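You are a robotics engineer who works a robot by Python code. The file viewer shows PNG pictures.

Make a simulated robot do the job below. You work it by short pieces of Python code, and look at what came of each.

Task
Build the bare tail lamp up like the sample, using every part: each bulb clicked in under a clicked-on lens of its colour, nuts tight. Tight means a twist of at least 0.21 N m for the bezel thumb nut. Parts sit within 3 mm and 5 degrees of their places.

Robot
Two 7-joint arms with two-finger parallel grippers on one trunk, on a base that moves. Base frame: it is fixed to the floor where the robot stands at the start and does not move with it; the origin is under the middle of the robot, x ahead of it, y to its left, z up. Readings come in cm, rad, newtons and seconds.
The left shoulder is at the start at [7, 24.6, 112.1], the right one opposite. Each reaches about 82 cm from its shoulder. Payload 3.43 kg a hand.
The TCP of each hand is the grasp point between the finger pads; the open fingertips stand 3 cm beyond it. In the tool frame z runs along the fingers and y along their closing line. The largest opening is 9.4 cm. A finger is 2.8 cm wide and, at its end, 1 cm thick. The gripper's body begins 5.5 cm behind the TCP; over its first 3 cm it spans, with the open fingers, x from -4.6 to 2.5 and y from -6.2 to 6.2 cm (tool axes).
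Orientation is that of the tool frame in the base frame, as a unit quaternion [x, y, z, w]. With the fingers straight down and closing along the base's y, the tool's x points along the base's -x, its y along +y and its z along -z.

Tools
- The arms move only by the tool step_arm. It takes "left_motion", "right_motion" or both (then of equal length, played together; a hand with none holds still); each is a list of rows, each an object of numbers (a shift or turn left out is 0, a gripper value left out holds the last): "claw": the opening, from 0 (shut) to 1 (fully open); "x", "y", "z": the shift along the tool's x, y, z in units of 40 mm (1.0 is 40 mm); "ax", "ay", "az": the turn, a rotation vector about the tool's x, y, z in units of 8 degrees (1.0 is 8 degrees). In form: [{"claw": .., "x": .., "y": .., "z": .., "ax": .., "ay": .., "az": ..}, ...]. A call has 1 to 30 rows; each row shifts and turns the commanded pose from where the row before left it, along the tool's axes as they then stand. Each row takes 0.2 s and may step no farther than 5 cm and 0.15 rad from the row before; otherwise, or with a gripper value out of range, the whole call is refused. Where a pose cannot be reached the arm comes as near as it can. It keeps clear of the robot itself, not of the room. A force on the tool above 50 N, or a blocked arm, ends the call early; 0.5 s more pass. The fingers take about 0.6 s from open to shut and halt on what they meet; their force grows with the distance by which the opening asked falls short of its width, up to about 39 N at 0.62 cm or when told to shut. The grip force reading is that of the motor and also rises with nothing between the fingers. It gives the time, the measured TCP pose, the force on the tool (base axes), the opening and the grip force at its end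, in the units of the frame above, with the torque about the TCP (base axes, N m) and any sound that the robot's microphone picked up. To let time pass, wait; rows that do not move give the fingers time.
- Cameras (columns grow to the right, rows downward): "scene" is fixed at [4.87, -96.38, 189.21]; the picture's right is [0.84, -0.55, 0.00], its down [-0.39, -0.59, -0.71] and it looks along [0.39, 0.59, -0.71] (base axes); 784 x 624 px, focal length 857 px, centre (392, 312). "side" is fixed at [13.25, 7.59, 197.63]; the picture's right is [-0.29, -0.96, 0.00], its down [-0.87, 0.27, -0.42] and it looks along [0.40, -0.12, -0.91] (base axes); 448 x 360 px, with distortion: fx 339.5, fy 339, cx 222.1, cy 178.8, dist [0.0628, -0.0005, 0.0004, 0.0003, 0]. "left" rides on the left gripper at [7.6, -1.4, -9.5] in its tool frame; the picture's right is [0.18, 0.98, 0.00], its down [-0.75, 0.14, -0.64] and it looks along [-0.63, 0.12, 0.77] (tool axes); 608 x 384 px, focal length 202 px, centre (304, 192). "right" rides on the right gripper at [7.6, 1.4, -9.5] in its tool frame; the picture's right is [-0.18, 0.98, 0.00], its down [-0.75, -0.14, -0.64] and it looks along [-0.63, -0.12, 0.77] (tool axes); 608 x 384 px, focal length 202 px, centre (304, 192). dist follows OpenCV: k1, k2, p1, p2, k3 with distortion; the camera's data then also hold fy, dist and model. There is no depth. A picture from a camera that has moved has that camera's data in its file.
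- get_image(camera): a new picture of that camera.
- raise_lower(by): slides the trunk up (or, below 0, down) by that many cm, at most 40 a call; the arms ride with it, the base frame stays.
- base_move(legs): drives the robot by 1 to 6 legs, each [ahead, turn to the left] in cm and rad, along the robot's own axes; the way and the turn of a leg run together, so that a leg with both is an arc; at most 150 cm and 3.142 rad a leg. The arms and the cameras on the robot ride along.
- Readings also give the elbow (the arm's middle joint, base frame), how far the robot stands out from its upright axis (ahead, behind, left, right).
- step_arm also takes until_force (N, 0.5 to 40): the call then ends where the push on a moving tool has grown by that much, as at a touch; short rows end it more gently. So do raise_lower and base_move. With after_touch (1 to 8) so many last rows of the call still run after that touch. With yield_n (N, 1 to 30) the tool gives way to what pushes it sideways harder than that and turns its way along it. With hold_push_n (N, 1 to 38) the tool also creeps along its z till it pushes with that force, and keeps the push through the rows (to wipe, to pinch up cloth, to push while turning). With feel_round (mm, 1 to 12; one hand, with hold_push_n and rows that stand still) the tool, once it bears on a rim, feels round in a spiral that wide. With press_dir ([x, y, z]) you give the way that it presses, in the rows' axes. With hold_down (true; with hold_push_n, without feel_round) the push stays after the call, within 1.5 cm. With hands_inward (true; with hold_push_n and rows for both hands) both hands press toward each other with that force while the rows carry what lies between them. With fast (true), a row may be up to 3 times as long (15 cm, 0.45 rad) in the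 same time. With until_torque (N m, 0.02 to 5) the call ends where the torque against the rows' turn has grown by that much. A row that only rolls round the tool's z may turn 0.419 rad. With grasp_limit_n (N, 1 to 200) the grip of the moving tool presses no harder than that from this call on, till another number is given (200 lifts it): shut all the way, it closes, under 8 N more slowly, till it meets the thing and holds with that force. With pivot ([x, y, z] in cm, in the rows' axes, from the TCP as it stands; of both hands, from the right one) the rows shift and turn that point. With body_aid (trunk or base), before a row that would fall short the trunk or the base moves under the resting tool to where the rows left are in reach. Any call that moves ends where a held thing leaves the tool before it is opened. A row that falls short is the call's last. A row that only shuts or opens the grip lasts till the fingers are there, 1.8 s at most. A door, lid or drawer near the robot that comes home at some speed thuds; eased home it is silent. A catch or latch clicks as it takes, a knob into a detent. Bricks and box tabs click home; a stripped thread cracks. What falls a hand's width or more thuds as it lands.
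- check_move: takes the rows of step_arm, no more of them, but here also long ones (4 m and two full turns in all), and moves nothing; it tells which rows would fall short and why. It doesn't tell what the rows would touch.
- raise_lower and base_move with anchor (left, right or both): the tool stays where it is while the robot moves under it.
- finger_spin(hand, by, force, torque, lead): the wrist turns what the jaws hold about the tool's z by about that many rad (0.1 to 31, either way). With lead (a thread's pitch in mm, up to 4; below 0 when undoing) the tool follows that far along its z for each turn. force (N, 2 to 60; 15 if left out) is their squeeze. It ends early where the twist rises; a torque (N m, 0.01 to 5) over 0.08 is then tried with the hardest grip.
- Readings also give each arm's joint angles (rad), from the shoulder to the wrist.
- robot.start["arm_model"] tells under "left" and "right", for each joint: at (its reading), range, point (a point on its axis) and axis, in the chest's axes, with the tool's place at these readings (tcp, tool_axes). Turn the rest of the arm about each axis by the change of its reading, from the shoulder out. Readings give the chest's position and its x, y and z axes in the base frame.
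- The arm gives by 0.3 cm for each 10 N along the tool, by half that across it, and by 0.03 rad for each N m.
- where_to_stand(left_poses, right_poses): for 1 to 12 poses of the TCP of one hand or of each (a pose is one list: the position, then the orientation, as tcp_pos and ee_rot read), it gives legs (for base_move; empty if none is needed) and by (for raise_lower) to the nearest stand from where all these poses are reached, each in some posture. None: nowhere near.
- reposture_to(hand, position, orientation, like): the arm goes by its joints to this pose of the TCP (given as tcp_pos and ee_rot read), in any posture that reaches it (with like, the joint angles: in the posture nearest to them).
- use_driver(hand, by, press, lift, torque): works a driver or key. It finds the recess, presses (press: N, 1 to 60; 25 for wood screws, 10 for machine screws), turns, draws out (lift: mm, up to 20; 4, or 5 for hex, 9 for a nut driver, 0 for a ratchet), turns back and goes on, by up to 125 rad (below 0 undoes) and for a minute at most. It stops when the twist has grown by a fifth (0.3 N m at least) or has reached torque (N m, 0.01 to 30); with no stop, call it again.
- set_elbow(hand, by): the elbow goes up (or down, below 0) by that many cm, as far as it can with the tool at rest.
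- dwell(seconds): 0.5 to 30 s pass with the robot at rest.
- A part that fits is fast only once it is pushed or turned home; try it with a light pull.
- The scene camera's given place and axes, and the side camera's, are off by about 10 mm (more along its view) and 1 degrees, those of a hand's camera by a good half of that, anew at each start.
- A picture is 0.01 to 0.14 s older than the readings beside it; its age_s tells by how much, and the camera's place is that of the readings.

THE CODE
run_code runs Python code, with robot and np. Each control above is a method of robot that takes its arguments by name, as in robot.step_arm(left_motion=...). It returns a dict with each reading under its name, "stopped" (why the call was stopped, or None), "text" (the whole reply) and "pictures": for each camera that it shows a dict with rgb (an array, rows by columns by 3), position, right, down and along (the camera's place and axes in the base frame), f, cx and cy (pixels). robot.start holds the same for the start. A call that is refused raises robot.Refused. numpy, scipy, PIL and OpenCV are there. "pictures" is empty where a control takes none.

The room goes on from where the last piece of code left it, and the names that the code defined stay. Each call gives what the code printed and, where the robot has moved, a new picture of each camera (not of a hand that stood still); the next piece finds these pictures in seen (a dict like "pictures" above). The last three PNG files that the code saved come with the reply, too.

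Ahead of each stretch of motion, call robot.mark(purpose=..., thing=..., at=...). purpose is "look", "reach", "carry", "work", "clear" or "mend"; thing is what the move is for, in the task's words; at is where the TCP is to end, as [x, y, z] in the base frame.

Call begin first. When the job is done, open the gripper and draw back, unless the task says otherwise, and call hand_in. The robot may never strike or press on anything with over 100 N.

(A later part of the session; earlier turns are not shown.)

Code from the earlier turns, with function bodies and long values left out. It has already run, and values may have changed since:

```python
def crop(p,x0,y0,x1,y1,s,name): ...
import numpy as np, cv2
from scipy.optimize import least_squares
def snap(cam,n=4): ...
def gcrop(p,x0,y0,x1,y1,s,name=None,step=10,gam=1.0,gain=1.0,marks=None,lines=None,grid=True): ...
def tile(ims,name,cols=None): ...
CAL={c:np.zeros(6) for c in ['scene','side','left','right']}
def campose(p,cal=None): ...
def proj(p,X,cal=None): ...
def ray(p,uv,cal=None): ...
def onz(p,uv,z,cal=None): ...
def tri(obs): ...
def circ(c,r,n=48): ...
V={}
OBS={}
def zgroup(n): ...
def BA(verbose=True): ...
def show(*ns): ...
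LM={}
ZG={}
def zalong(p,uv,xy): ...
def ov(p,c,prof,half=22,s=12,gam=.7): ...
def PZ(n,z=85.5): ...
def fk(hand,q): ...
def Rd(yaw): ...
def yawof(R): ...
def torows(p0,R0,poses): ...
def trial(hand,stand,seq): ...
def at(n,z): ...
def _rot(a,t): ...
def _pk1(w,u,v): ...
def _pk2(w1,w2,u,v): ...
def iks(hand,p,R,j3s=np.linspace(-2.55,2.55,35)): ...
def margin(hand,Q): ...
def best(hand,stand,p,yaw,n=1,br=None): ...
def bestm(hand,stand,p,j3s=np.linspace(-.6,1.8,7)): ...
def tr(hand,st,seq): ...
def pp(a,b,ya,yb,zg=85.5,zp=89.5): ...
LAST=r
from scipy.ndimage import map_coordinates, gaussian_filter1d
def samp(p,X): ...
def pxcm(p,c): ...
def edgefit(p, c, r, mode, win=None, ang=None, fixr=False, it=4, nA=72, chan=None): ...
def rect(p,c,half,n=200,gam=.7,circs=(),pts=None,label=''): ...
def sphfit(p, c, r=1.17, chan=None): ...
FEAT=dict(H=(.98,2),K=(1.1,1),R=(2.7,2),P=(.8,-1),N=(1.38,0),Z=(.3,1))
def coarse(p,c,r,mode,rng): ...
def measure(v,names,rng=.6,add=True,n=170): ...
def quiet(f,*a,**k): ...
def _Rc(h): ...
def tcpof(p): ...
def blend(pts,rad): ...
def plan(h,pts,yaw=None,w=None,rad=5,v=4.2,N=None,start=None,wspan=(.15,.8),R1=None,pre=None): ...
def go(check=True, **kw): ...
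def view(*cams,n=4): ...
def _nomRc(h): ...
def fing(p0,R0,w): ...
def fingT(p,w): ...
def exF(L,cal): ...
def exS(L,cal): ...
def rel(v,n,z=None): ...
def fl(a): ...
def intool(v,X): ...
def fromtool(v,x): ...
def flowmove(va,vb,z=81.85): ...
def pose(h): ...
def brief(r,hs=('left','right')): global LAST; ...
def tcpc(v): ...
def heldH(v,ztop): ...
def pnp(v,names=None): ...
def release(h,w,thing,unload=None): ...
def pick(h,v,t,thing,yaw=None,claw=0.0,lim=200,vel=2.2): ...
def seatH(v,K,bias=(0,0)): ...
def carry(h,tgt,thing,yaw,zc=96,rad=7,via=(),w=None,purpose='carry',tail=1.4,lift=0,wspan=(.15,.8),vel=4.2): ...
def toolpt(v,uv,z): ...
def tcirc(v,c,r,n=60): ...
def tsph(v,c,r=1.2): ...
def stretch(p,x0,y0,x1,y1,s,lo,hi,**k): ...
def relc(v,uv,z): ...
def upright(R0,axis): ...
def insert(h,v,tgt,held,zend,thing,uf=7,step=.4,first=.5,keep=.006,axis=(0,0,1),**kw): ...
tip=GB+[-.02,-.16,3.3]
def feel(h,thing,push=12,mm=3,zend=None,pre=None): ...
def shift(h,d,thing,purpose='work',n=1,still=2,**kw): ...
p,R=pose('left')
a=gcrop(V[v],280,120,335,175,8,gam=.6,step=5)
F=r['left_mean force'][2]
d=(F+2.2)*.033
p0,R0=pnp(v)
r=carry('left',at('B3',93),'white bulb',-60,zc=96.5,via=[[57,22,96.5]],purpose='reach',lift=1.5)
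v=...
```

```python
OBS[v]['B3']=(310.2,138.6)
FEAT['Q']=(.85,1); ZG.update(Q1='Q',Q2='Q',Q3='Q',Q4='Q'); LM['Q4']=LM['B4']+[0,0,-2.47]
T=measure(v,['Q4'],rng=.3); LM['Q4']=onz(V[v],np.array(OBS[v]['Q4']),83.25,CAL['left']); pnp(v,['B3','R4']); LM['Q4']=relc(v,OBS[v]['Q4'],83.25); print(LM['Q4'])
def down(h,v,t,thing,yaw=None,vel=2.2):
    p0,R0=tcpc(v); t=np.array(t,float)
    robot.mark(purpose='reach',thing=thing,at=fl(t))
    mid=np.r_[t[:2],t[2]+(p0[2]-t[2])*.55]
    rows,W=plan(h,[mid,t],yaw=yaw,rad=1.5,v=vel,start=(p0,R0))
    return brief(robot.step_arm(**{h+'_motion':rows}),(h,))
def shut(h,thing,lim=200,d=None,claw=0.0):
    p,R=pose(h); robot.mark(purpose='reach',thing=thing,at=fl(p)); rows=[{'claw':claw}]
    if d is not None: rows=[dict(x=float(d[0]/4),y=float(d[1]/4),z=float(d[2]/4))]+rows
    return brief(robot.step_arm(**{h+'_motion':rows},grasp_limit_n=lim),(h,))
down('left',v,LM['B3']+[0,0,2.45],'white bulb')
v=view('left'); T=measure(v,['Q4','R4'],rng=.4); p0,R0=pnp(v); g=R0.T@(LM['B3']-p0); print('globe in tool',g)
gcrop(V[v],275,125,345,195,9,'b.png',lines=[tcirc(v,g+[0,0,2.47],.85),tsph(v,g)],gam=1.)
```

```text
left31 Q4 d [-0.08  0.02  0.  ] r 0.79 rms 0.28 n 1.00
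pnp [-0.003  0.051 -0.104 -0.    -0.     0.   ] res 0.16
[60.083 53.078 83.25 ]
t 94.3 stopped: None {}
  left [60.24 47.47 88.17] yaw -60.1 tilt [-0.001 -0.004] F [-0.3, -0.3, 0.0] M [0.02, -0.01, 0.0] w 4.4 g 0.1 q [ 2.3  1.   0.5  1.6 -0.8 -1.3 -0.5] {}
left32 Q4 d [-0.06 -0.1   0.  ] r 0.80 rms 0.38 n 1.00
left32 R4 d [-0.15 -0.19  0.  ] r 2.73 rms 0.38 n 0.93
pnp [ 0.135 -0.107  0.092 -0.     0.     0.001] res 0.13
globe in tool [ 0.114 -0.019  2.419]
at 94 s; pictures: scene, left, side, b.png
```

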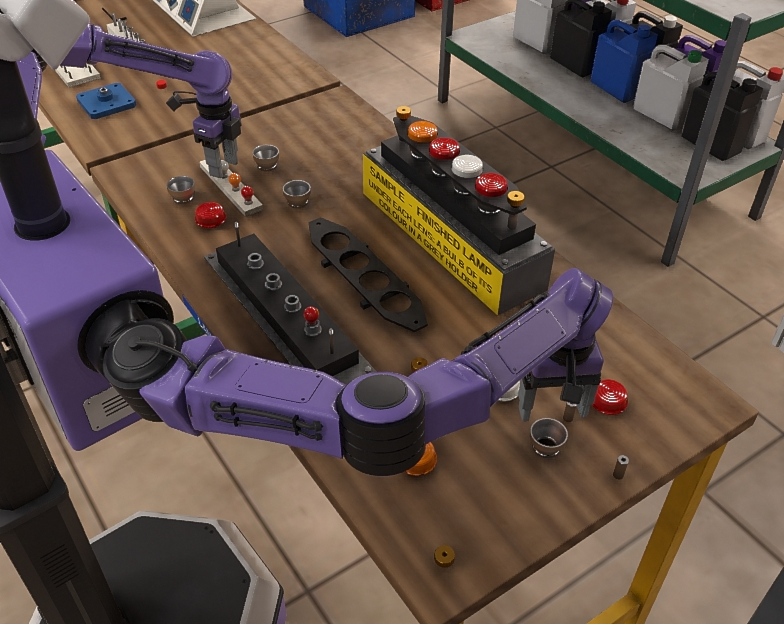

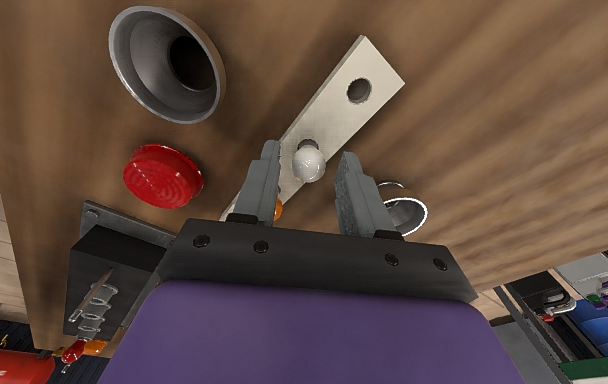

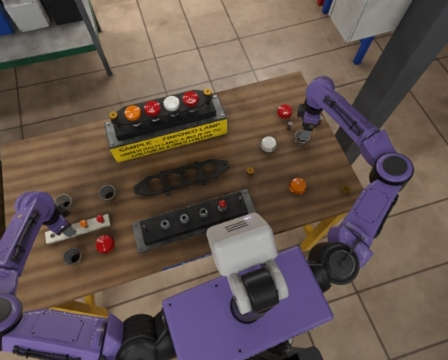

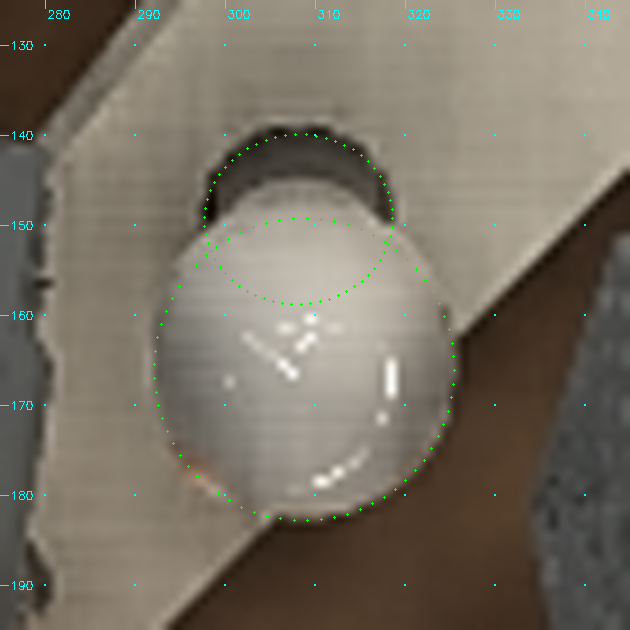

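```python
shut('left','white bulb',25)
GB=np.array([g[0]+.02,0.01,g[2]]); vg=view('left')
r=carry('left',np.array(at('T2',95.2))-Rd(-60)@[GB[0],GB[1],0],'white bulb',-60,zc=97.5,via=[[57,22,97.5]],lift=2.2)
def socket(v,n):
    p=V[v]; p0,R0=tcpof(p); a0=np.arctan2(R0[1,0],R0[0,0]); c=coarse(p,LM[n],.98,2,.45)
    f=edgefit(p,c,.78,1,ang=lambda a:np.cos(a-a0)>-.1,fixr=True,win=.22); f2=edgefit(p,f['c'],1.2,-1,ang=lambda a:np.abs(np.sin(a-a0))>.5,win=.15)
    print(n,'inner',f['c'],round(f['rms'],2),'outer',f2['c'],round(f2['r'],2)); return (f['uv']+f2['uv'])/2 if np.linalg.norm(f['c']-f2['c'])<.08 else f['uv']
def bulbpic(v,uv,n):
    u=uv; L=[tsph(v,GB),(tcirc(v,tip,.7),(0,255,255)),(proj(V[v],circ(onz(V[v],uv,LM[n][2]),.78)),(255,0,255))]
    tile([gcrop(V[vg],285,125,332,190,11,lines=[tsph(vg,GB)],gam=.8,step=5),gcrop(V[v],285,115,332,190,10,lines=L,gam=.55,step=5),stretch(V[v],292,125,323,156,20,10,90,step=5,lines=[tcirc(v,tip,.7)])],'a.png')
if r:
    v=view('left',n=10); tip=GB+[0,-.02,3.3]; measure(v,['T3'],rng=.5); uv=socket(v,'T2'); OBS[v]['T2']=tuple(uv); print(pnp(v)[0]); bulbpic(v,uv,'T2')
```

```text
t 95.5 stopped: None {}
  left [60.27 47.47 88.14] yaw -60.1 tilt [-0.001 -0.004] F [0.1, 0.1, -0.5] M [0.01, 0.01, 0.0] w 2.32 g 23.2 q [ 2.3  1.   0.5  1.6 -0.8 -1.3 -0.5] {'left_mean force': [0.0, 0.0, 0.18]}
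t 99.6 stopped: None {}
  left [52.18  2.16 95.05] yaw -60.1 tilt [-0.002  0.005] F [-0.4, 0.3, -0.2] M [-0.01, 0.0, 0.05] w 2.32 g 22.6 q [ 2.4  0.1  0.9  1.9 -0.5 -1.1  0.4] {}
left34 T3 d [-0.07 -0.03  0.  ] r 0.78 rms 0.17 n 0.96
T2 inner [51.92   2.324 87.383] 0.15 outer [51.964  2.262 87.383] 1.19
pnp [ 0.04   0.028 -0.022  0.     0.     0.001] res 0.19
[52.198  2.206 95.049]
at 100 s; pictures: scene, left, side, a.png
```

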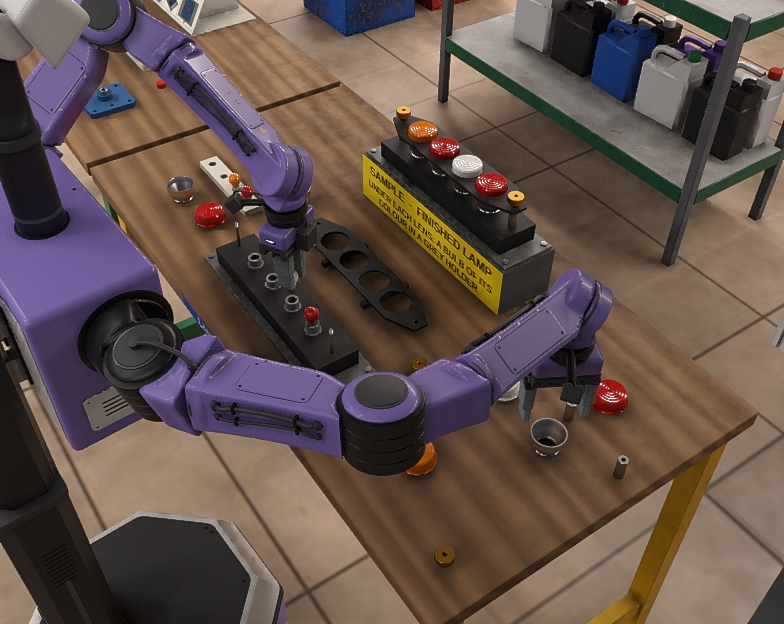

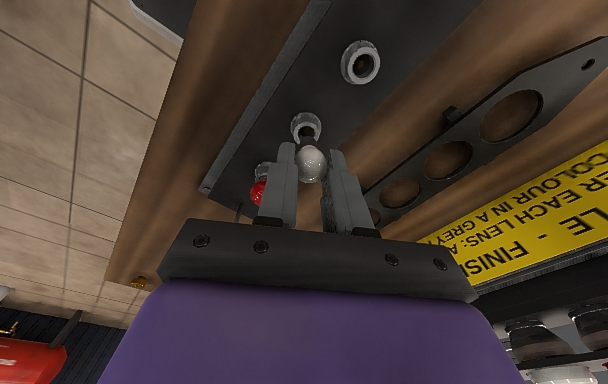

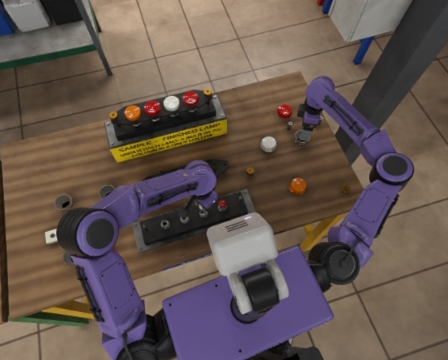

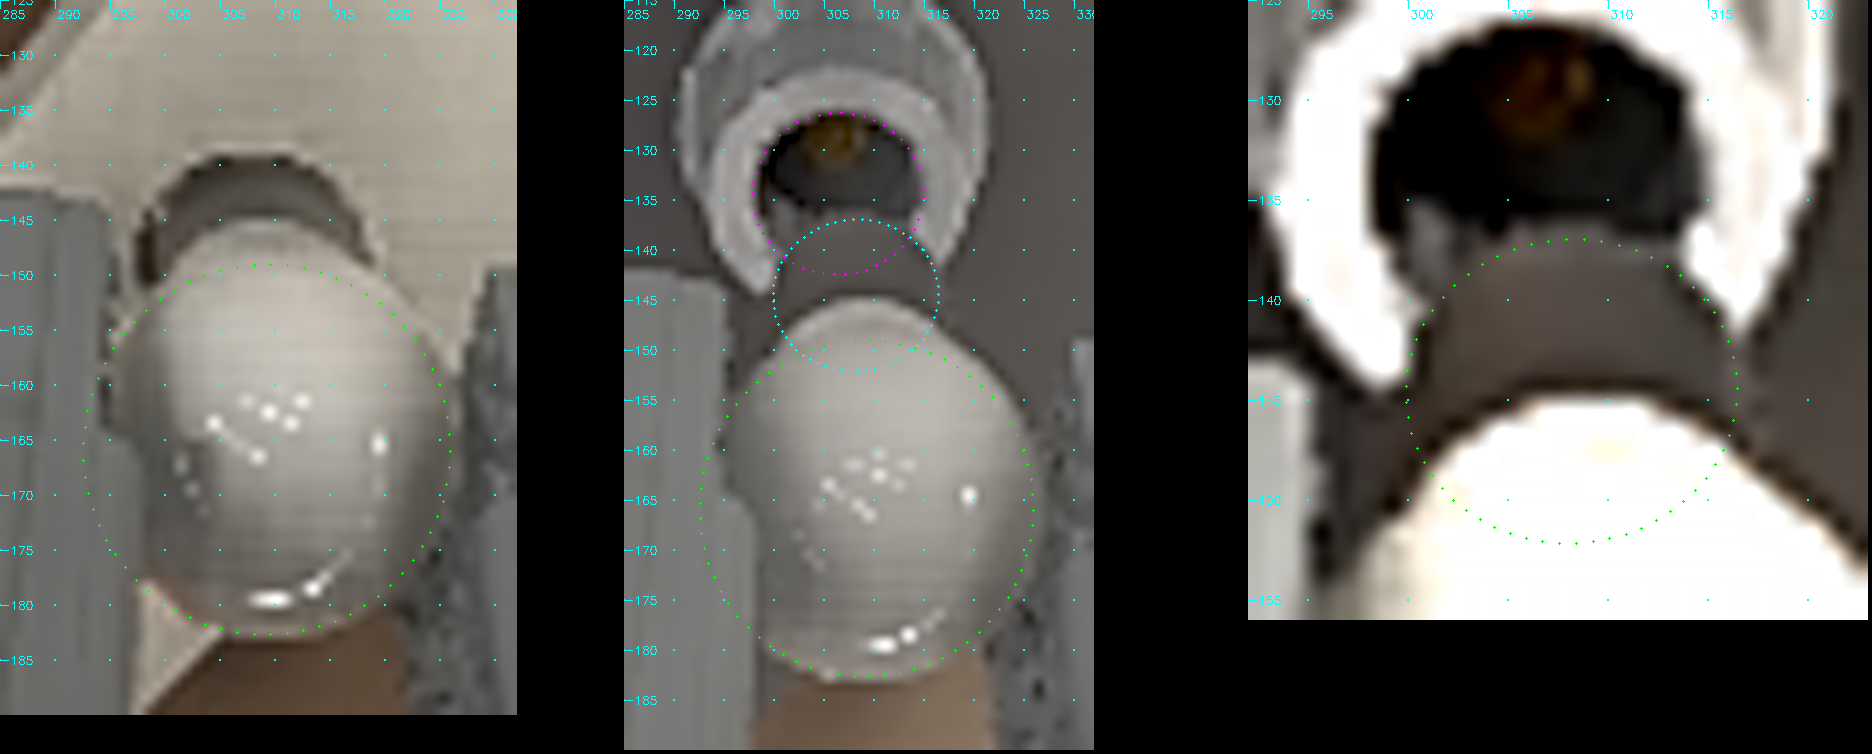

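```python
def Fz(h): return LAST.get(h+'_mean force',LAST[h+'_force'])[2] if LAST['stopped'] is None else LAST[h+'_force'][2]
def pull(h,thing,want=2.2,k=.034):
    hd=[]
    for i in range(3):
        F=Fz(h)
        if F<-1.4: break
        z0=pose(h)[0][2]; r=shift(h,np.array([0,0,(F+want)*k]),thing,still=3); hd.append(r.get('heard'))
        if r.get('heard') or pose(h)[0][2]-z0>.2: break
    return Fz(h),hd
def seatB(v,uv,n,thing,bias=(0,0)):
    tg=relc(v,uv,LM[n][2])+[bias[0],bias[1],0]; zs=89.5+GB[2]; heard=[]
    r=insert('left',v,tg,tip,zs-.7,thing,axis=tip-GB,uf=8,keep=.012); heard.append(r.get('heard')); z=pose('left')[0][2]; print('above seat',round(z-zs,2))
    if z>zs+.6:
        r=feel('left',thing,push=18,mm=2.5,zend=zs); heard.append(r.get('heard')); z=pose('left')[0][2]; print('above seat',round(z-zs,2))
    if 'snap' not in heard and z<zs+.6:
        r=shift('left',np.array([0,0,zs-.55-z]),thing,n=3,still=2,until_force=18); heard.append(r.get('heard')); z=pose('left')[0][2]; print('above seat',round(z-zs,2))
    return heard,z-zs
hd,d=seatB(v,uv,'T2','white bulb',(0,.04))
if 'snap' in hd: print(pull('left','white bulb'))
```

```text
shift [-0.12 -0.  ] to [52.07  2.2 ]
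t 102.2 stopped: stopped in row 10 (left hand): the force on the tool changed by as much as was asked; the commanded pose now lies on the row's line, as far along as the tool got {'heard': 'snap'}
  left [51.87  2.17 91.9 ] yaw -60.2 tilt [0.004 0.005] F [-1.5, -1.2, -0.2] M [0.03, -0.01, 0.04] w 2.32 g 22.9 q [ 2.3  0.1  0.9  1.9 -0.6 -1.   0.4] {}
above seat -0.02
t 103.1 stopped: None {}
  left [51.87  2.17 91.9 ] yaw -60.2 tilt [0.004 0.005] F [-0.6, -1.4, -1.9] M [-0.04, -0.04, -0.01] w 2.32 g 23.6 q [ 2.3  0.1  0.9  1.9 -0.6 -1.   0.4] {'left_mean force': [-1.91, -2.07, -2.06]}
(-2.06, [None])
at 103 s; pictures: scene, left, side
```

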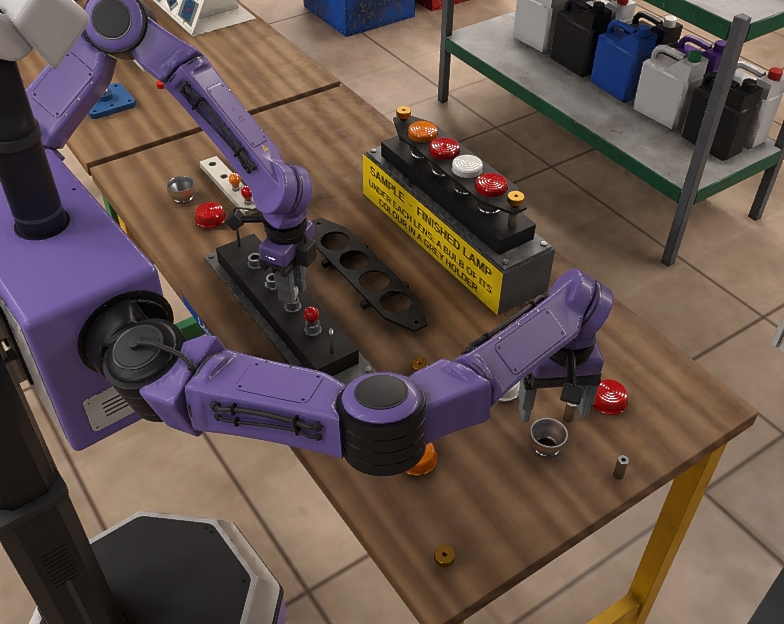

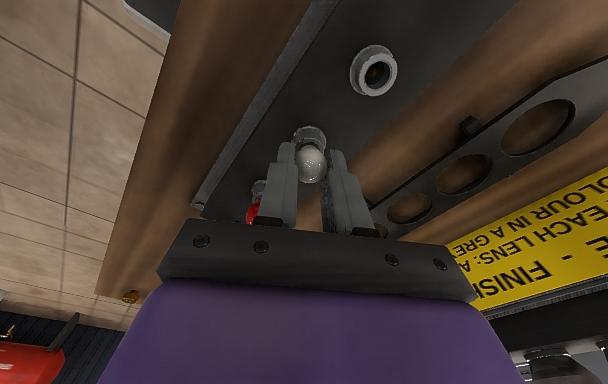

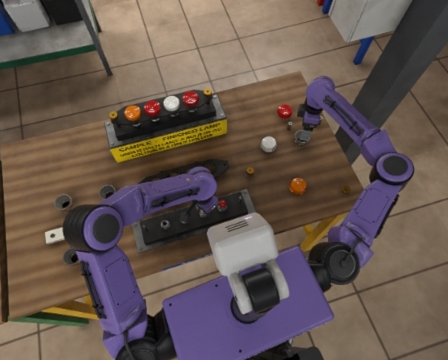

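```python
release('left',4.4,'white bulb')
r=carry('left',at('B1',93),'red bulb',-60,zc=96.5,via=[[57,22,96.5]],purpose='reach',lift=1.5)
def redfit(v,c,r=1.2,chan=(1,-.5,-.5),amax=2.1):
    p=V[v]; C,R=campose(p); c=np.array(c,float)
    for k in range(4):
        d=c-C; d/=np.linalg.norm(d); e1=np.array([0,0,1.])-d*d[2]; e1/=np.linalg.norm(e1); e2=np.cross(d,e1)
        a=np.linspace(-amax,amax,60); U=np.cos(a)[:,None]*e1+np.sin(a)[:,None]*e2; s=pxcm(p,c); w=.35 if k<2 else .15
        t=np.linspace(-w-3/s,w+3/s,81); dt=t[1]-t[0]
        I,uv=samp(p,c+U[:,None,:]*(r+t)[None,:,None]); J=(I@np.array(chan))/(I.sum(-1)+30)
        g=-gaussian_filter1d(J,.6/s/dt,axis=1,order=1); i=np.argmax(np.where(np.abs(t)<=w,g,-1),1)
        E=np.stack([np.cos(a),np.sin(a)],-1)*(r+t[i])[:,None]
        f=least_squares(lambda x:np.r_[(np.linalg.norm(E-x[:2],axis=1)-x[2])*s,(x[2]-1.22)*s*1.0],[0,0,r],loss='cauchy',f_scale=.3)
        P=c+E[:,:1]*e1+E[:,1:]*e2; c=c+f.x[0]*e1+f.x[1]*e2; r=f.x[2]
    print('globe r %.2f rms %.2f'%(r,np.median(np.abs(f.fun))*1.48)); return proj(p,c)
if r:
    v=view('left'); OBS[v]={'B1':tuple(redfit(v,LM['B1'])),'B2':tuple(redfit(v,LM['B2']))}; pnp(v); a=gcrop(V[v],275,105,345,175,7,lines=[tsph(v,intool(v,relc(v,OBS[v]['B1'],LM['B1'][2])))],marks=[OBS[v]['B1']],gam=1.)
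    down('left',v,LM['B1']+[0,0,2.45],'red bulb')
    v=view('left'); OBS[v]={'B1':tuple(redfit(v,LM['B1'])),'B2':tuple(redfit(v,LM['B2']))}; p0,R0=pnp(v); g=R0.T@(relc(v,OBS[v]['B1'],LM['B1'][2])-p0); print('globe in tool',g)
    tile([a,gcrop(V[v],275,125,345,195,7,lines=[tcirc(v,g+[0,0,2.47],.85),tsph(v,g)],gam=1.)],'b.png')
```

```text
t 104.0 stopped: None {}
  left [52.05  2.17 92.  ] yaw -59.7 tilt [-0.004  0.005] F [0.7, 0.3, -0.1] M [0.04, 0.0, 0.0] w 4.42 g 0.0 q [ 2.3  0.1  0.9  1.9 -0.6 -1.1  0.4] {'left_mean force': [-0.47, -0.66, -0.59]}
t 107.4 stopped: None {}
  left [60.42 36.58 93.01] yaw -60.2 tilt [-0. -0.] F [-0.5, -0.5, -0.3] M [0.01, 0.04, -0.01] w 4.42 g 0.0 q [ 2.4  0.8  0.5  1.8 -0.7 -1.3 -0.2] {}
globe r 1.15 rms 0.21
globe r 1.16 rms 0.21
pnp [ 0.015  0.087 -0.014 -0.     0.    -0.   ] res 0.29
t 108.7 stopped: None {}
  left [60.36 36.59 88.08] yaw -60.1 tilt [0. 0.] F [-1.0, 0.0, -0.8] M [0.01, 0.04, -0.03] w 4.42 g 0.1 q [ 2.3  0.8  0.5  1.8 -0.8 -1.2 -0.2] {}
globe r 1.16 rms 0.35
globe r 1.18 rms 0.82
pnp [ 0.018  0.12  -0.011 -0.001  0.001 -0.001] res 0.64
globe in tool [ 0.122 -0.032  2.382]
at 109 s; pictures: scene, left, side, b.png
```

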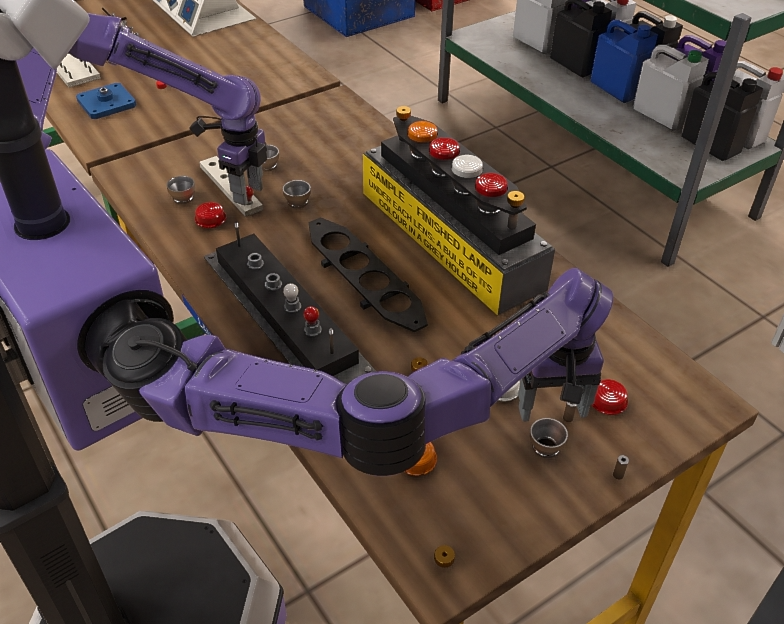

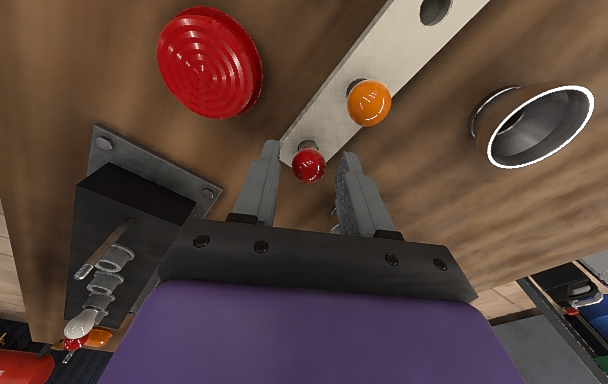

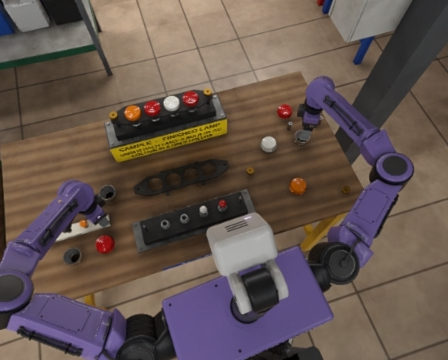

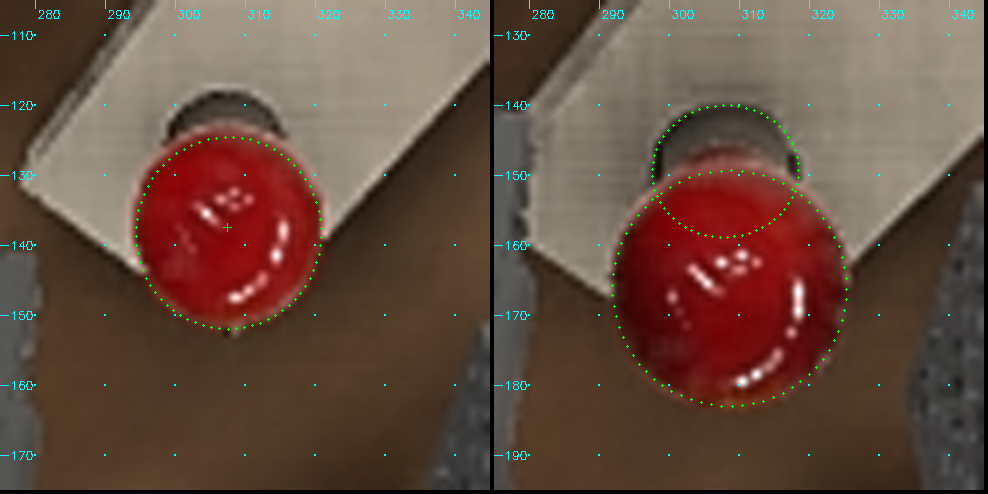

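```python
shut('left','red bulb',25)
GB=np.array([g[0],0.01,g[2]]); vg=view('left')
r=carry('left',np.array(at('T3',95.2))-Rd(-60)@[GB[0],GB[1],0],'red bulb',-60,zc=97,via=[[56.5,22,97]],lift=2.2)
if r:
    v=view('left',n=10); tip=GB+[0,g[1],3.3]; measure(v,['T4'],rng=.5); uv=socket(v,'T3'); OBS[v]['T3']=tuple(uv); print(pnp(v)[0]); bulbpic(v,uv,'T3')
```

```text
t 109.8 stopped: None {}
  left [60.33 36.59 88.03] yaw -60.1 tilt [0. 0.] F [-0.8, 0.1, 0.7] M [-0.02, 0.02, 0.02] w 2.33 g 22.4 q [ 2.3  0.8  0.5  1.8 -0.8 -1.2 -0.2] {'left_mean force': [0.06, -0.04, 0.12]}
t 113.1 stopped: None {}
  left [52.22  9.02 95.36] yaw -60.1 tilt [ 0.001 -0.   ] F [-0.2, -0.1, -0.4] M [0.02, -0.02, -0.02] w 2.33 g 22.3 q [ 2.4  0.3  0.8  2.  -0.6 -1.1  0.3] {}
left38 T4 d [-0.04  0.04  0.  ] r 0.78 rms 0.12 n 0.96
T3 inner [51.813  9.201 87.383] 0.15 outer [51.819  9.161 87.383] 1.19
pnp [ 0.008  0.036  0.033 -0.    -0.    -0.   ] res 0.06
[52.22   8.992 95.375]
at 113 s; pictures: scene, left, side, a.png
```

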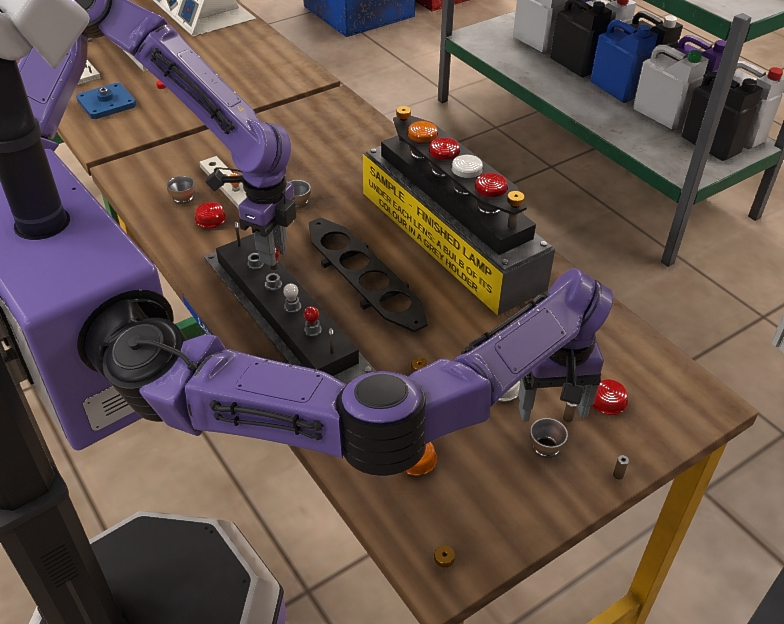

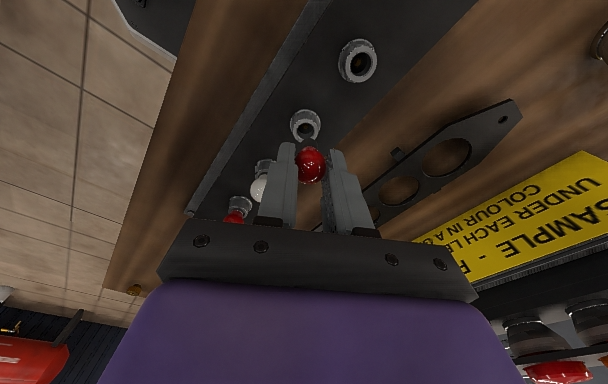

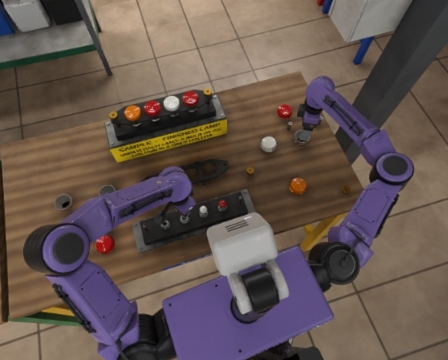

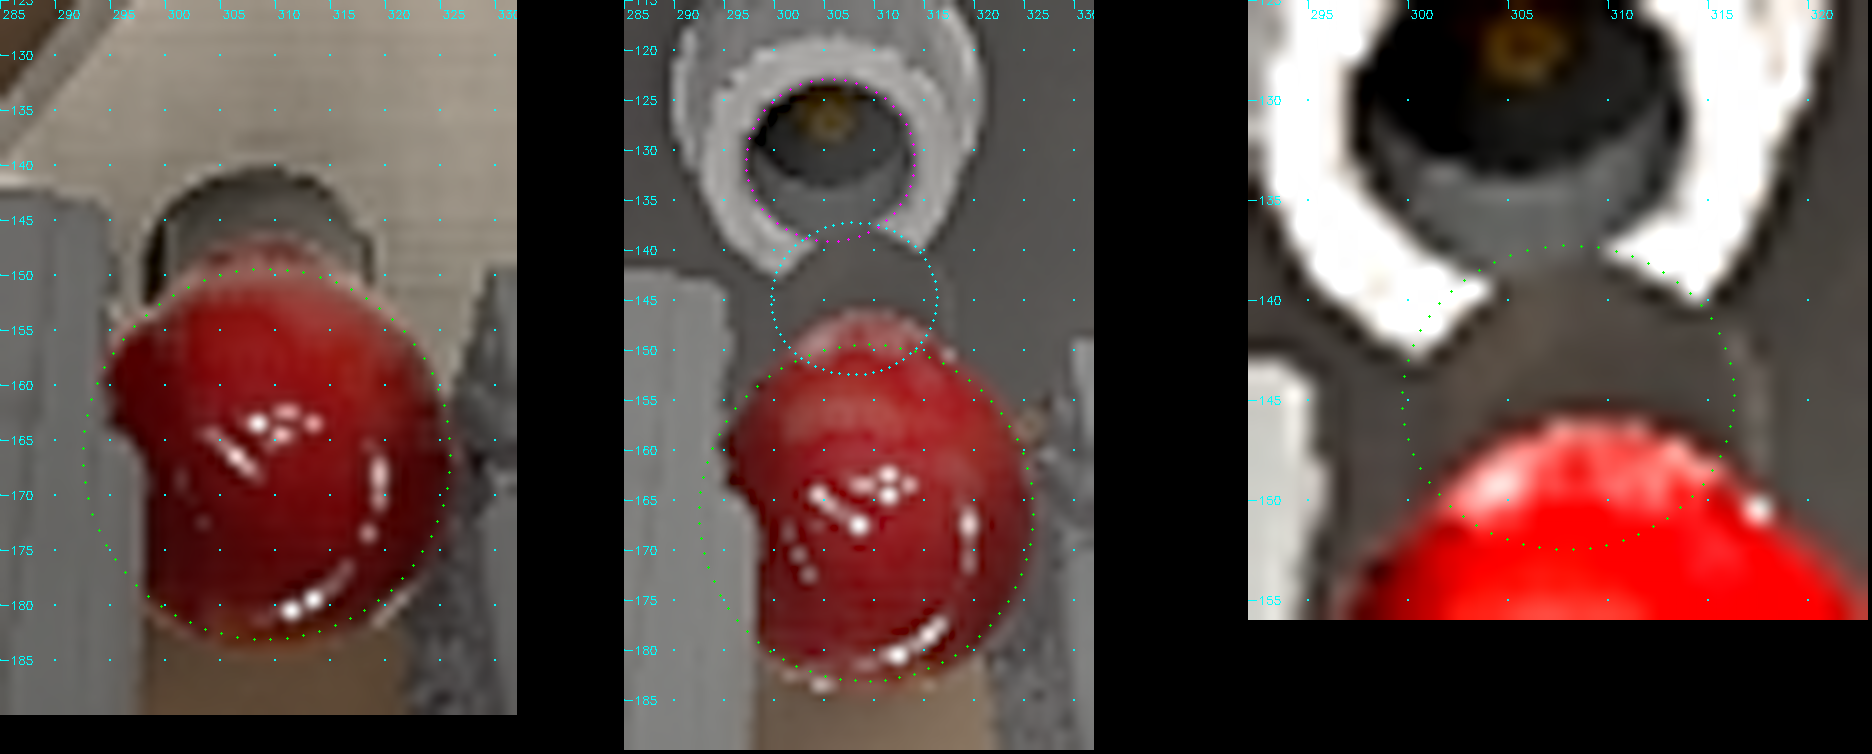

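```python
tip=GB+[-.05,.02,3.3]
hd,d=seatB(v,uv,'T3','red bulb',(0,.03))
ok=False
if 'snap' in hd:
    F,h2=pull('left','red bulb'); ok=F<-1.3 and not any(h2); print(F,h2)
if ok:
    release('left',4.4,'red bulb')
    r=carry('left',at('B2',93),'orange bulb',-60,zc=96.5,via=[[56.5,22,96.5]],purpose='reach',lift=1.5)
    v=view('left'); measure(v,['Q4','R4'],rng=.4); OBS[v]['B2']=tuple(redfit(v,LM['B2'],chan=(1,0,-1))); pnp(v); tb=relc(v,OBS[v]['B2'],LM['B2'][2]); print(tb,LM['B2'])
    a=gcrop(V[v],275,105,345,175,7,lines=[tsph(v,intool(v,onz(V[v],np.array(OBS[v]['B2']),LM['B2'][2])))],marks=[OBS[v]['B2']],gam=1.)
    down('left',v,tb+[0,0,2.45],'orange bulb')
    v=view('left'); measure(v,['Q4','R4'],rng=.4); OBS[v]['B2']=tuple(redfit(v,LM['B2'],chan=(1,0,-1))); p0,R0=pnp(v); g=R0.T@(relc(v,OBS[v]['B2'],LM['B2'][2])-p0); print('globe in tool',g)
    tile([a,gcrop(V[v],275,125,345,195,7,lines=[tcirc(v,g+[0,0,2.47],.85),tsph(v,g)],gam=1.)],'b.png')
```

```text
shift [-0.28  0.05] to [51.94  9.04]
t 116.0 stopped: stopped in row 11 (left hand): the force on the tool changed by as much as was asked; the commanded pose now lies on the row's line, as far along as the tool got {'heard': 'snap'}
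  left [51.82  8.93 91.9 ] yaw -60.2 tilt [-0.007  0.005] F [-0.7, 0.7, 1.0] M [-0.01, 0.03, -0.03] w 2.33 g 22.7 q [ 2.4  0.2  0.8  2.  -0.7 -1.   0.4] {}
above seat 0.02
t 116.8 stopped: None {}
  left [51.82  8.93 91.9 ] yaw -60.2 tilt [-0.007  0.005] F [-0.7, 1.0, 0.7] M [0.0, -0.02, -0.04] w 2.33 g 22.5 q [ 2.4  0.2  0.8  2.  -0.7 -1.   0.4] {'left_mean force': [-0.45, 0.35, 0.35]}
t 117.7 stopped: None {}
  left [51.82  8.93 91.9 ] yaw -60.2 tilt [-0.008  0.005] F [-1.2, 0.1, -2.3] M [0.0, -0.01, 0.0] w 2.33 g 22.4 q [ 2.4  0.2  0.8  2.  -0.7 -1.   0.4] {'left_mean force': [-0.25, 0.43, -2.47]}
-2.47 [None, None]
t 118.3 stopped: None {}
  left [51.75  9.03 92.07] yaw -59.7 tilt [-0.013  0.009] F [0.7, -0.6, 0.6] M [0.01, -0.01, 0.0] w 4.43 g 0.2 q [ 2.4  0.2  0.8  2.  -0.6 -1.   0.4] {'left_mean force': [-0.19, 0.1, -1.11]}
t 121.8 stopped: None {}
  left [60.45 42.11 92.96] yaw -60.1 tilt [ 0.005 -0.001] F [-0.2, -0.1, 0.5] M [0.01, 0.01, 0.04] w 4.43 g 0.0 q [ 2.4  0.9  0.5  1.7 -0.7 -1.4 -0.3] {}
left39 Q4 d [-0.07  0.06  0.  ] r 0.79 rms 0.17 n 0.68
left39 R4 d [-0.09  0.12  0.  ] r 2.68 rms 0.26 n 0.36
globe r 1.18 rms 0.33
pnp [ 0.008  0.084  0.085 -0.     0.002 -0.002] res 0.38
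[60.321 42.091 85.733] [60.331 42.083 85.733]
t 123.1 stopped: None {}
  left [60.25 42.11 88.05] yaw -60.0 tilt [0.003 0.   ] F [-0.3, 1.0, -0.2] M [-0.02, -0.02, 0.0] w 4.43 g 0.0 q [ 2.3  0.9  0.4  1.7 -0.8 -1.2 -0.4] {}
left40 Q4 d [-0.15 -0.05  0.  ] r 0.78 rms 0.14 n 0.65
left40 R4 d [ 0.04 -0.14  0.  ] r 2.50 rms 0.61 n 0.38
globe r 1.18 rms 0.40
pnp [ 0.113  0.067 -0.176 -0.002 -0.007  0.005] res 1.35
globe in tool [-0.128  0.025  2.506]
at 123 s; pictures: scene, left, side, b.png
```

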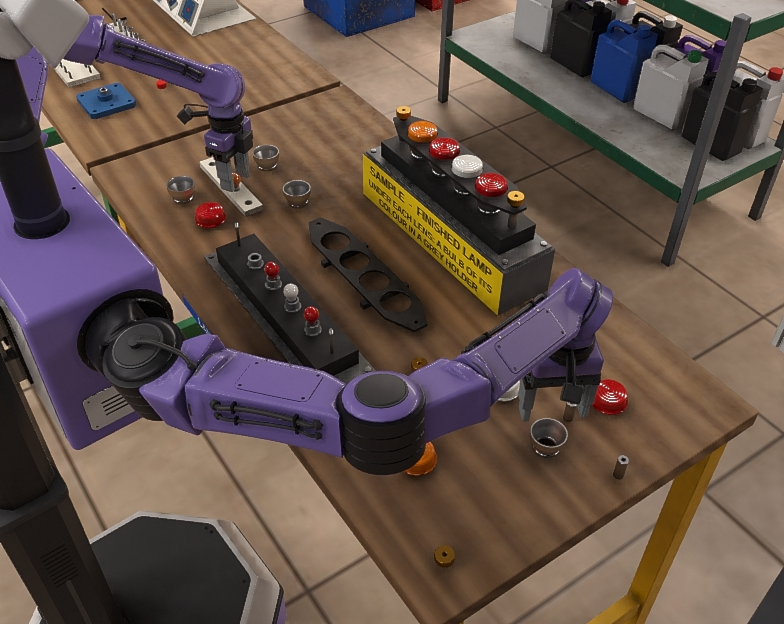

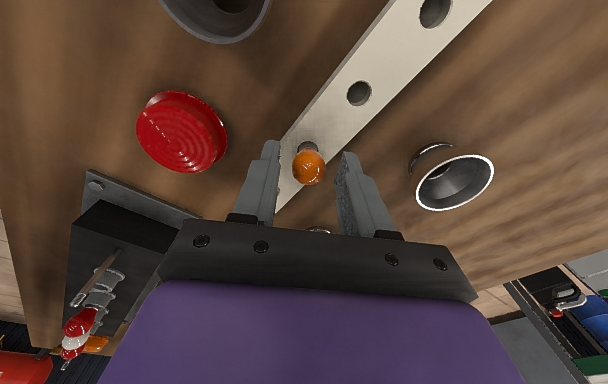

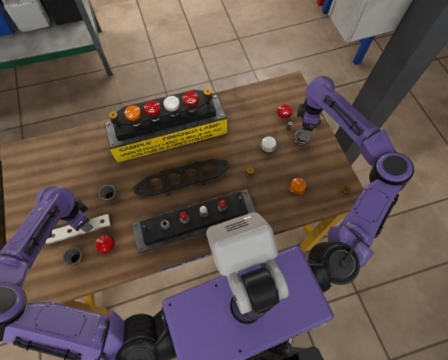

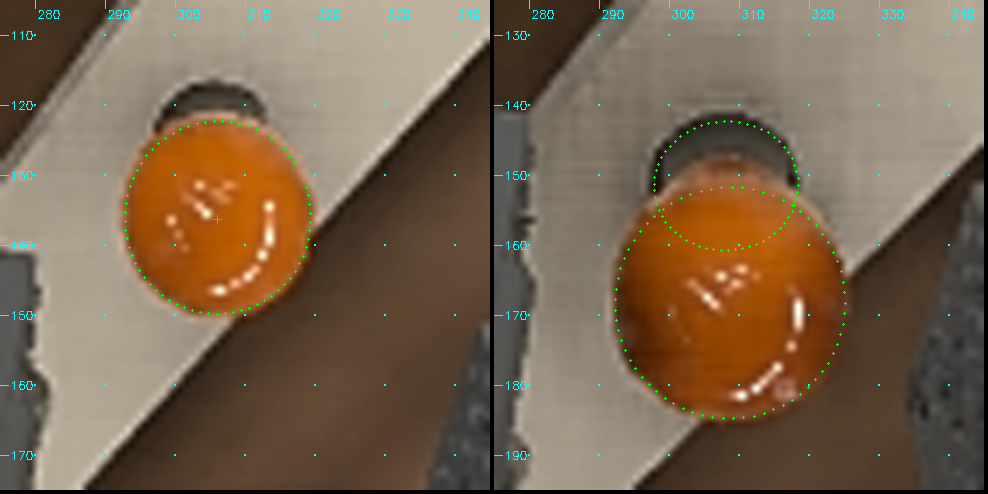

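```python
for k in ('left39','left40'): OBS[k].pop('R4'); OBS[k].pop('Q4')
measure(v,['R3'],rng=.3); p0,R0=pnp(v); g=R0.T@(relc(v,OBS[v]['B2'],LM['B2'][2])-p0); print('globe in tool',g)
shut('left','orange bulb',25)
GB=np.array([g[0],0.01,g[2]]); vg=view('left')
r=carry('left',np.array(at('T4',95.2))-Rd(-60)@[GB[0],GB[1],0],'orange bulb',-60,zc=97.5,via=[[57.5,23,97.5]],lift=2.2,rad=5)
if r:
    v=view('left',n=10); tip=GB+[-.02,g[1],3.3]; uv=socket(v,'T4'); OBS[v]={'T4':tuple(uv)}; print(pnp(v)[0]); bulbpic(v,uv,'T4')
```

```text
left40 R3 d [-0.18  0.    0.  ] r 2.70 rms 0.13 n 1.00
pnp [ 0.082  0.105  0.03  -0.     0.    -0.   ] res 0.16
globe in tool [-0.035  0.005  2.362]
t 124.5 stopped: None {}
  left [60.26 42.03 88.  ] yaw -60.1 tilt [ 0.002 -0.003] F [0.3, 0.7, -0.1] M [-0.01, 0.02, 0.0] w 2.33 g 22.8 q [ 2.3  0.9  0.5  1.7 -0.8 -1.3 -0.4] {'left_mean force': [0.13, 0.12, 0.03]}
t 127.7 stopped: None {}
  left [51.79 15.94 95.47] yaw -60.1 tilt [-0.009  0.001] F [-0.7, 0.5, 0.3] M [-0.01, 0.01, 0.01] w 2.33 g 22.7 q [ 2.5  0.5  0.7  2.1 -0.6 -1.1  0.3] {}
T4 inner [51.702 15.97  87.383] 0.26 outer [51.726 15.933 87.383] 1.2
pnp [-0.055  0.078  0.001 -0.    -0.001 -0.   ] res 0.15
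[51.734 15.874 95.475]
at 128 s; pictures: scene, left, side, a.png
```

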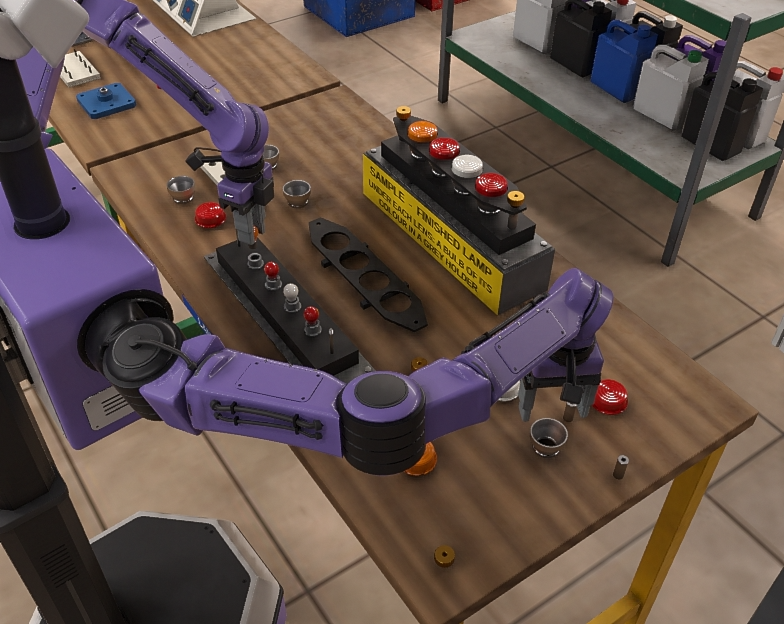

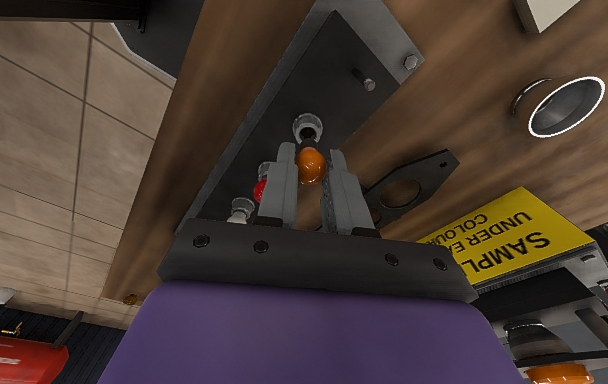

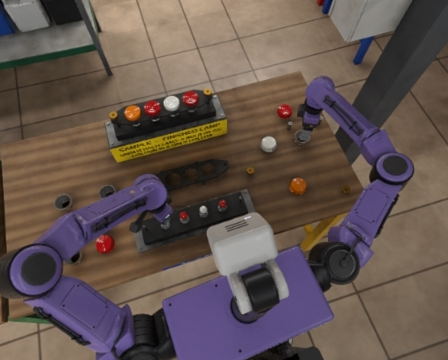

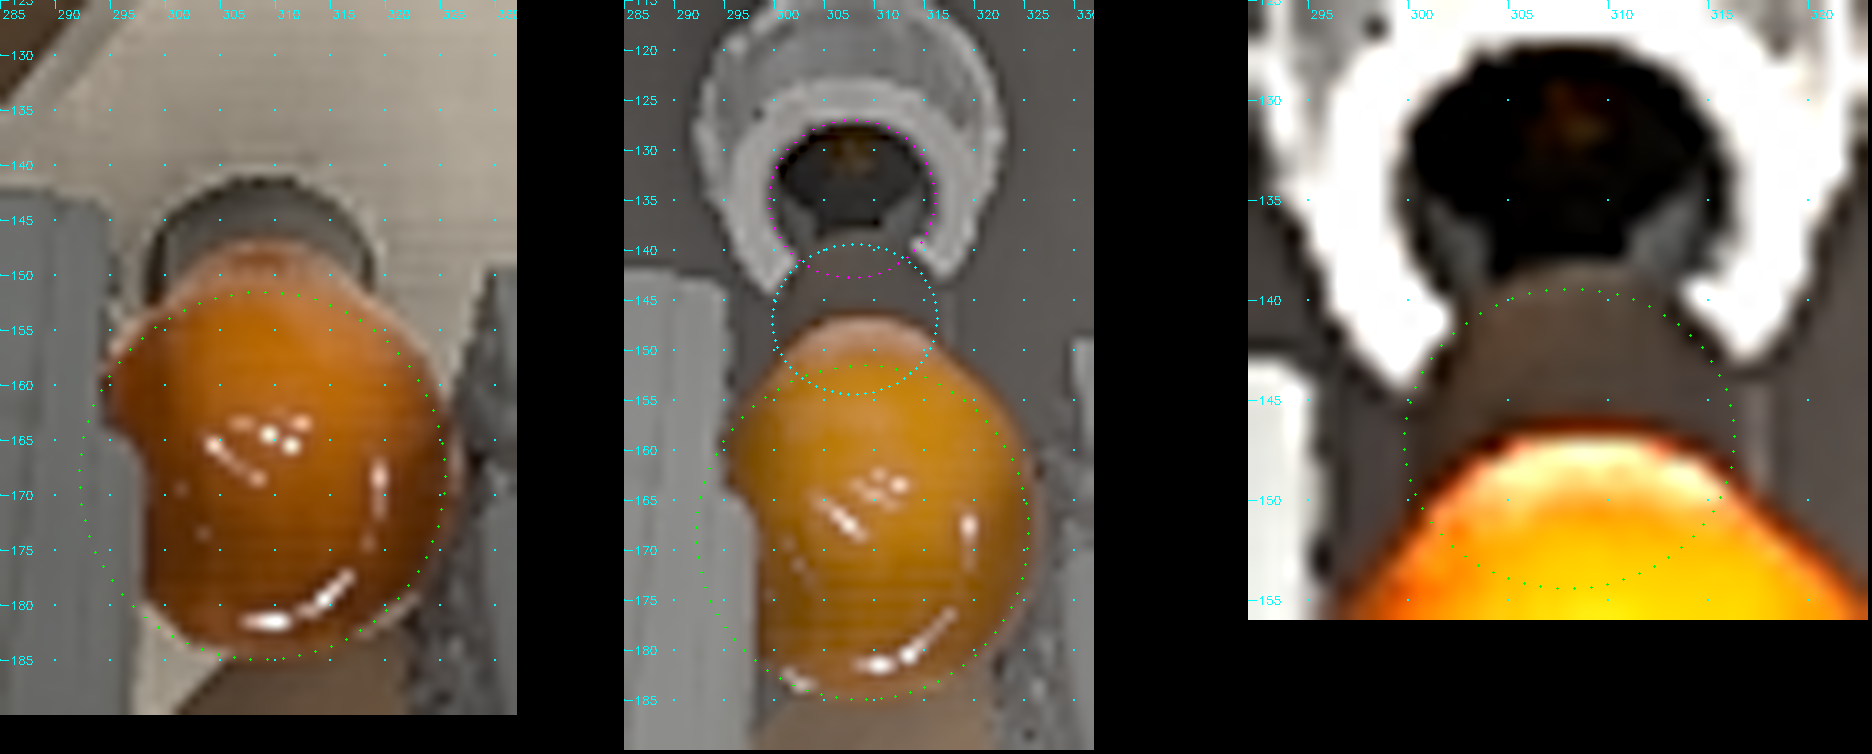

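```python
GB=GB+[.03,.02,0]; tip=GB+[.02,.02,3.3]
def pull(h,thing,want=2.4,k=.036):
    hd=[]
    for i in range(3):
        F=Fz(h)
        if F<-1.4: break
        z0=pose(h)[0][2]; r=shift(h,np.array([0,0,(max(F,0 if i==0 else F)+want)*k]),thing,still=3); hd.append(r.get('heard'))
        if r.get('heard') or pose(h)[0][2]-z0>.25: break
    return Fz(h),hd
hd,d=seatB(v,uv,'T4','orange bulb',(0,.03))
ok=False
if 'snap' in hd:
    F,h2=pull('left','orange bulb'); ok=F<-1.3 and not any(h2); print(F,h2)
if ok:
    release('left',4.4,'orange bulb')
    r=carry('left',at('R2',92),'reflector',-80,zc=96,via=[[59,19,96]],purpose='reach',lift=1.5,w=7.6,wspan=(.25,.8))
    v,vs=view('left','scene'); T=measure(v,['R2','R3'],rng=.4); pnp(v)
    tile([ov(V[vs],LM[k],[(1.5,0),(1.2,1.7),(1.2,3.85)],19,8) for k in('K1','K2','K3','K4')]+T,'a.png')
```

```text
shift [ 0.   -0.05] to [51.74 15.83]
t 130.6 stopped: stopped in row 11 (left hand): the force on the tool changed by as much as was asked; the commanded pose now lies on the row's line, as far along as the tool got {'heard': 'snap'}
  left [51.69 15.9  91.81] yaw -60.2 tilt [-0.004  0.001] F [-0.3, -1.9, -0.1] M [-0.02, 0.0, -0.04] w 2.32 g 23.0 q [ 2.4  0.4  0.7  2.1 -0.7 -1.   0.3] {}
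above seat -0.05
t 131.4 stopped: None {}
  left [51.69 15.89 91.81] yaw -60.2 tilt [-0.005  0.003] F [-4.0, -1.0, -2.5] M [-0.02, -0.02, -0.04] w 2.32 g 22.8 q [ 2.4  0.4  0.7  2.1 -0.7 -1.   0.3] {'left_mean force': [-3.19, -1.19, -1.33]}
t 132.3 stopped: None {}
  left [51.69 15.9  91.81] yaw -60.2 tilt [-0.004  0.003] F [-1.2, -1.8, -2.7] M [-0.02, -0.04, -0.03] w 2.32 g 23.2 q [ 2.4  0.4  0.7  2.1 -0.7 -1.   0.3] {'left_mean force': [-1.78, -1.85, -2.18]}
-2.18 [None, None]
t 132.9 stopped: None {}
  left [51.74 15.92 91.98] yaw -60.2 tilt [-0.005  0.002] F [-0.1, 0.6, 0.4] M [0.01, -0.02, 0.01] w 4.4 g 0.1 q [ 2.4  0.4  0.7  2.1 -0.7 -1.   0.3] {'left_mean force': [-0.86, -1.26, -0.94]}
t 135.8 stopped: None {}
  left [69.58 32.96 92.03] yaw -80.0 tilt [ 0.002 -0.001] F [0.5, 0.6, -0.3] M [0.01, 0.0, 0.01] w 7.65 g 0.1 q [ 2.1  0.6  0.7  1.3 -0.6 -1.4 -0.6] {}
left43 R2 d [-0.05 -0.09  0.  ] r 2.68 rms 0.40 n 1.00
left43 R3 failed TypeError("'NoneType' object is not subscriptable")
pnp [ 0.061 -0.048 -0.001  0.     0.     0.   ] res 0.1
at 136 s; pictures: scene, left, side, a.png
```

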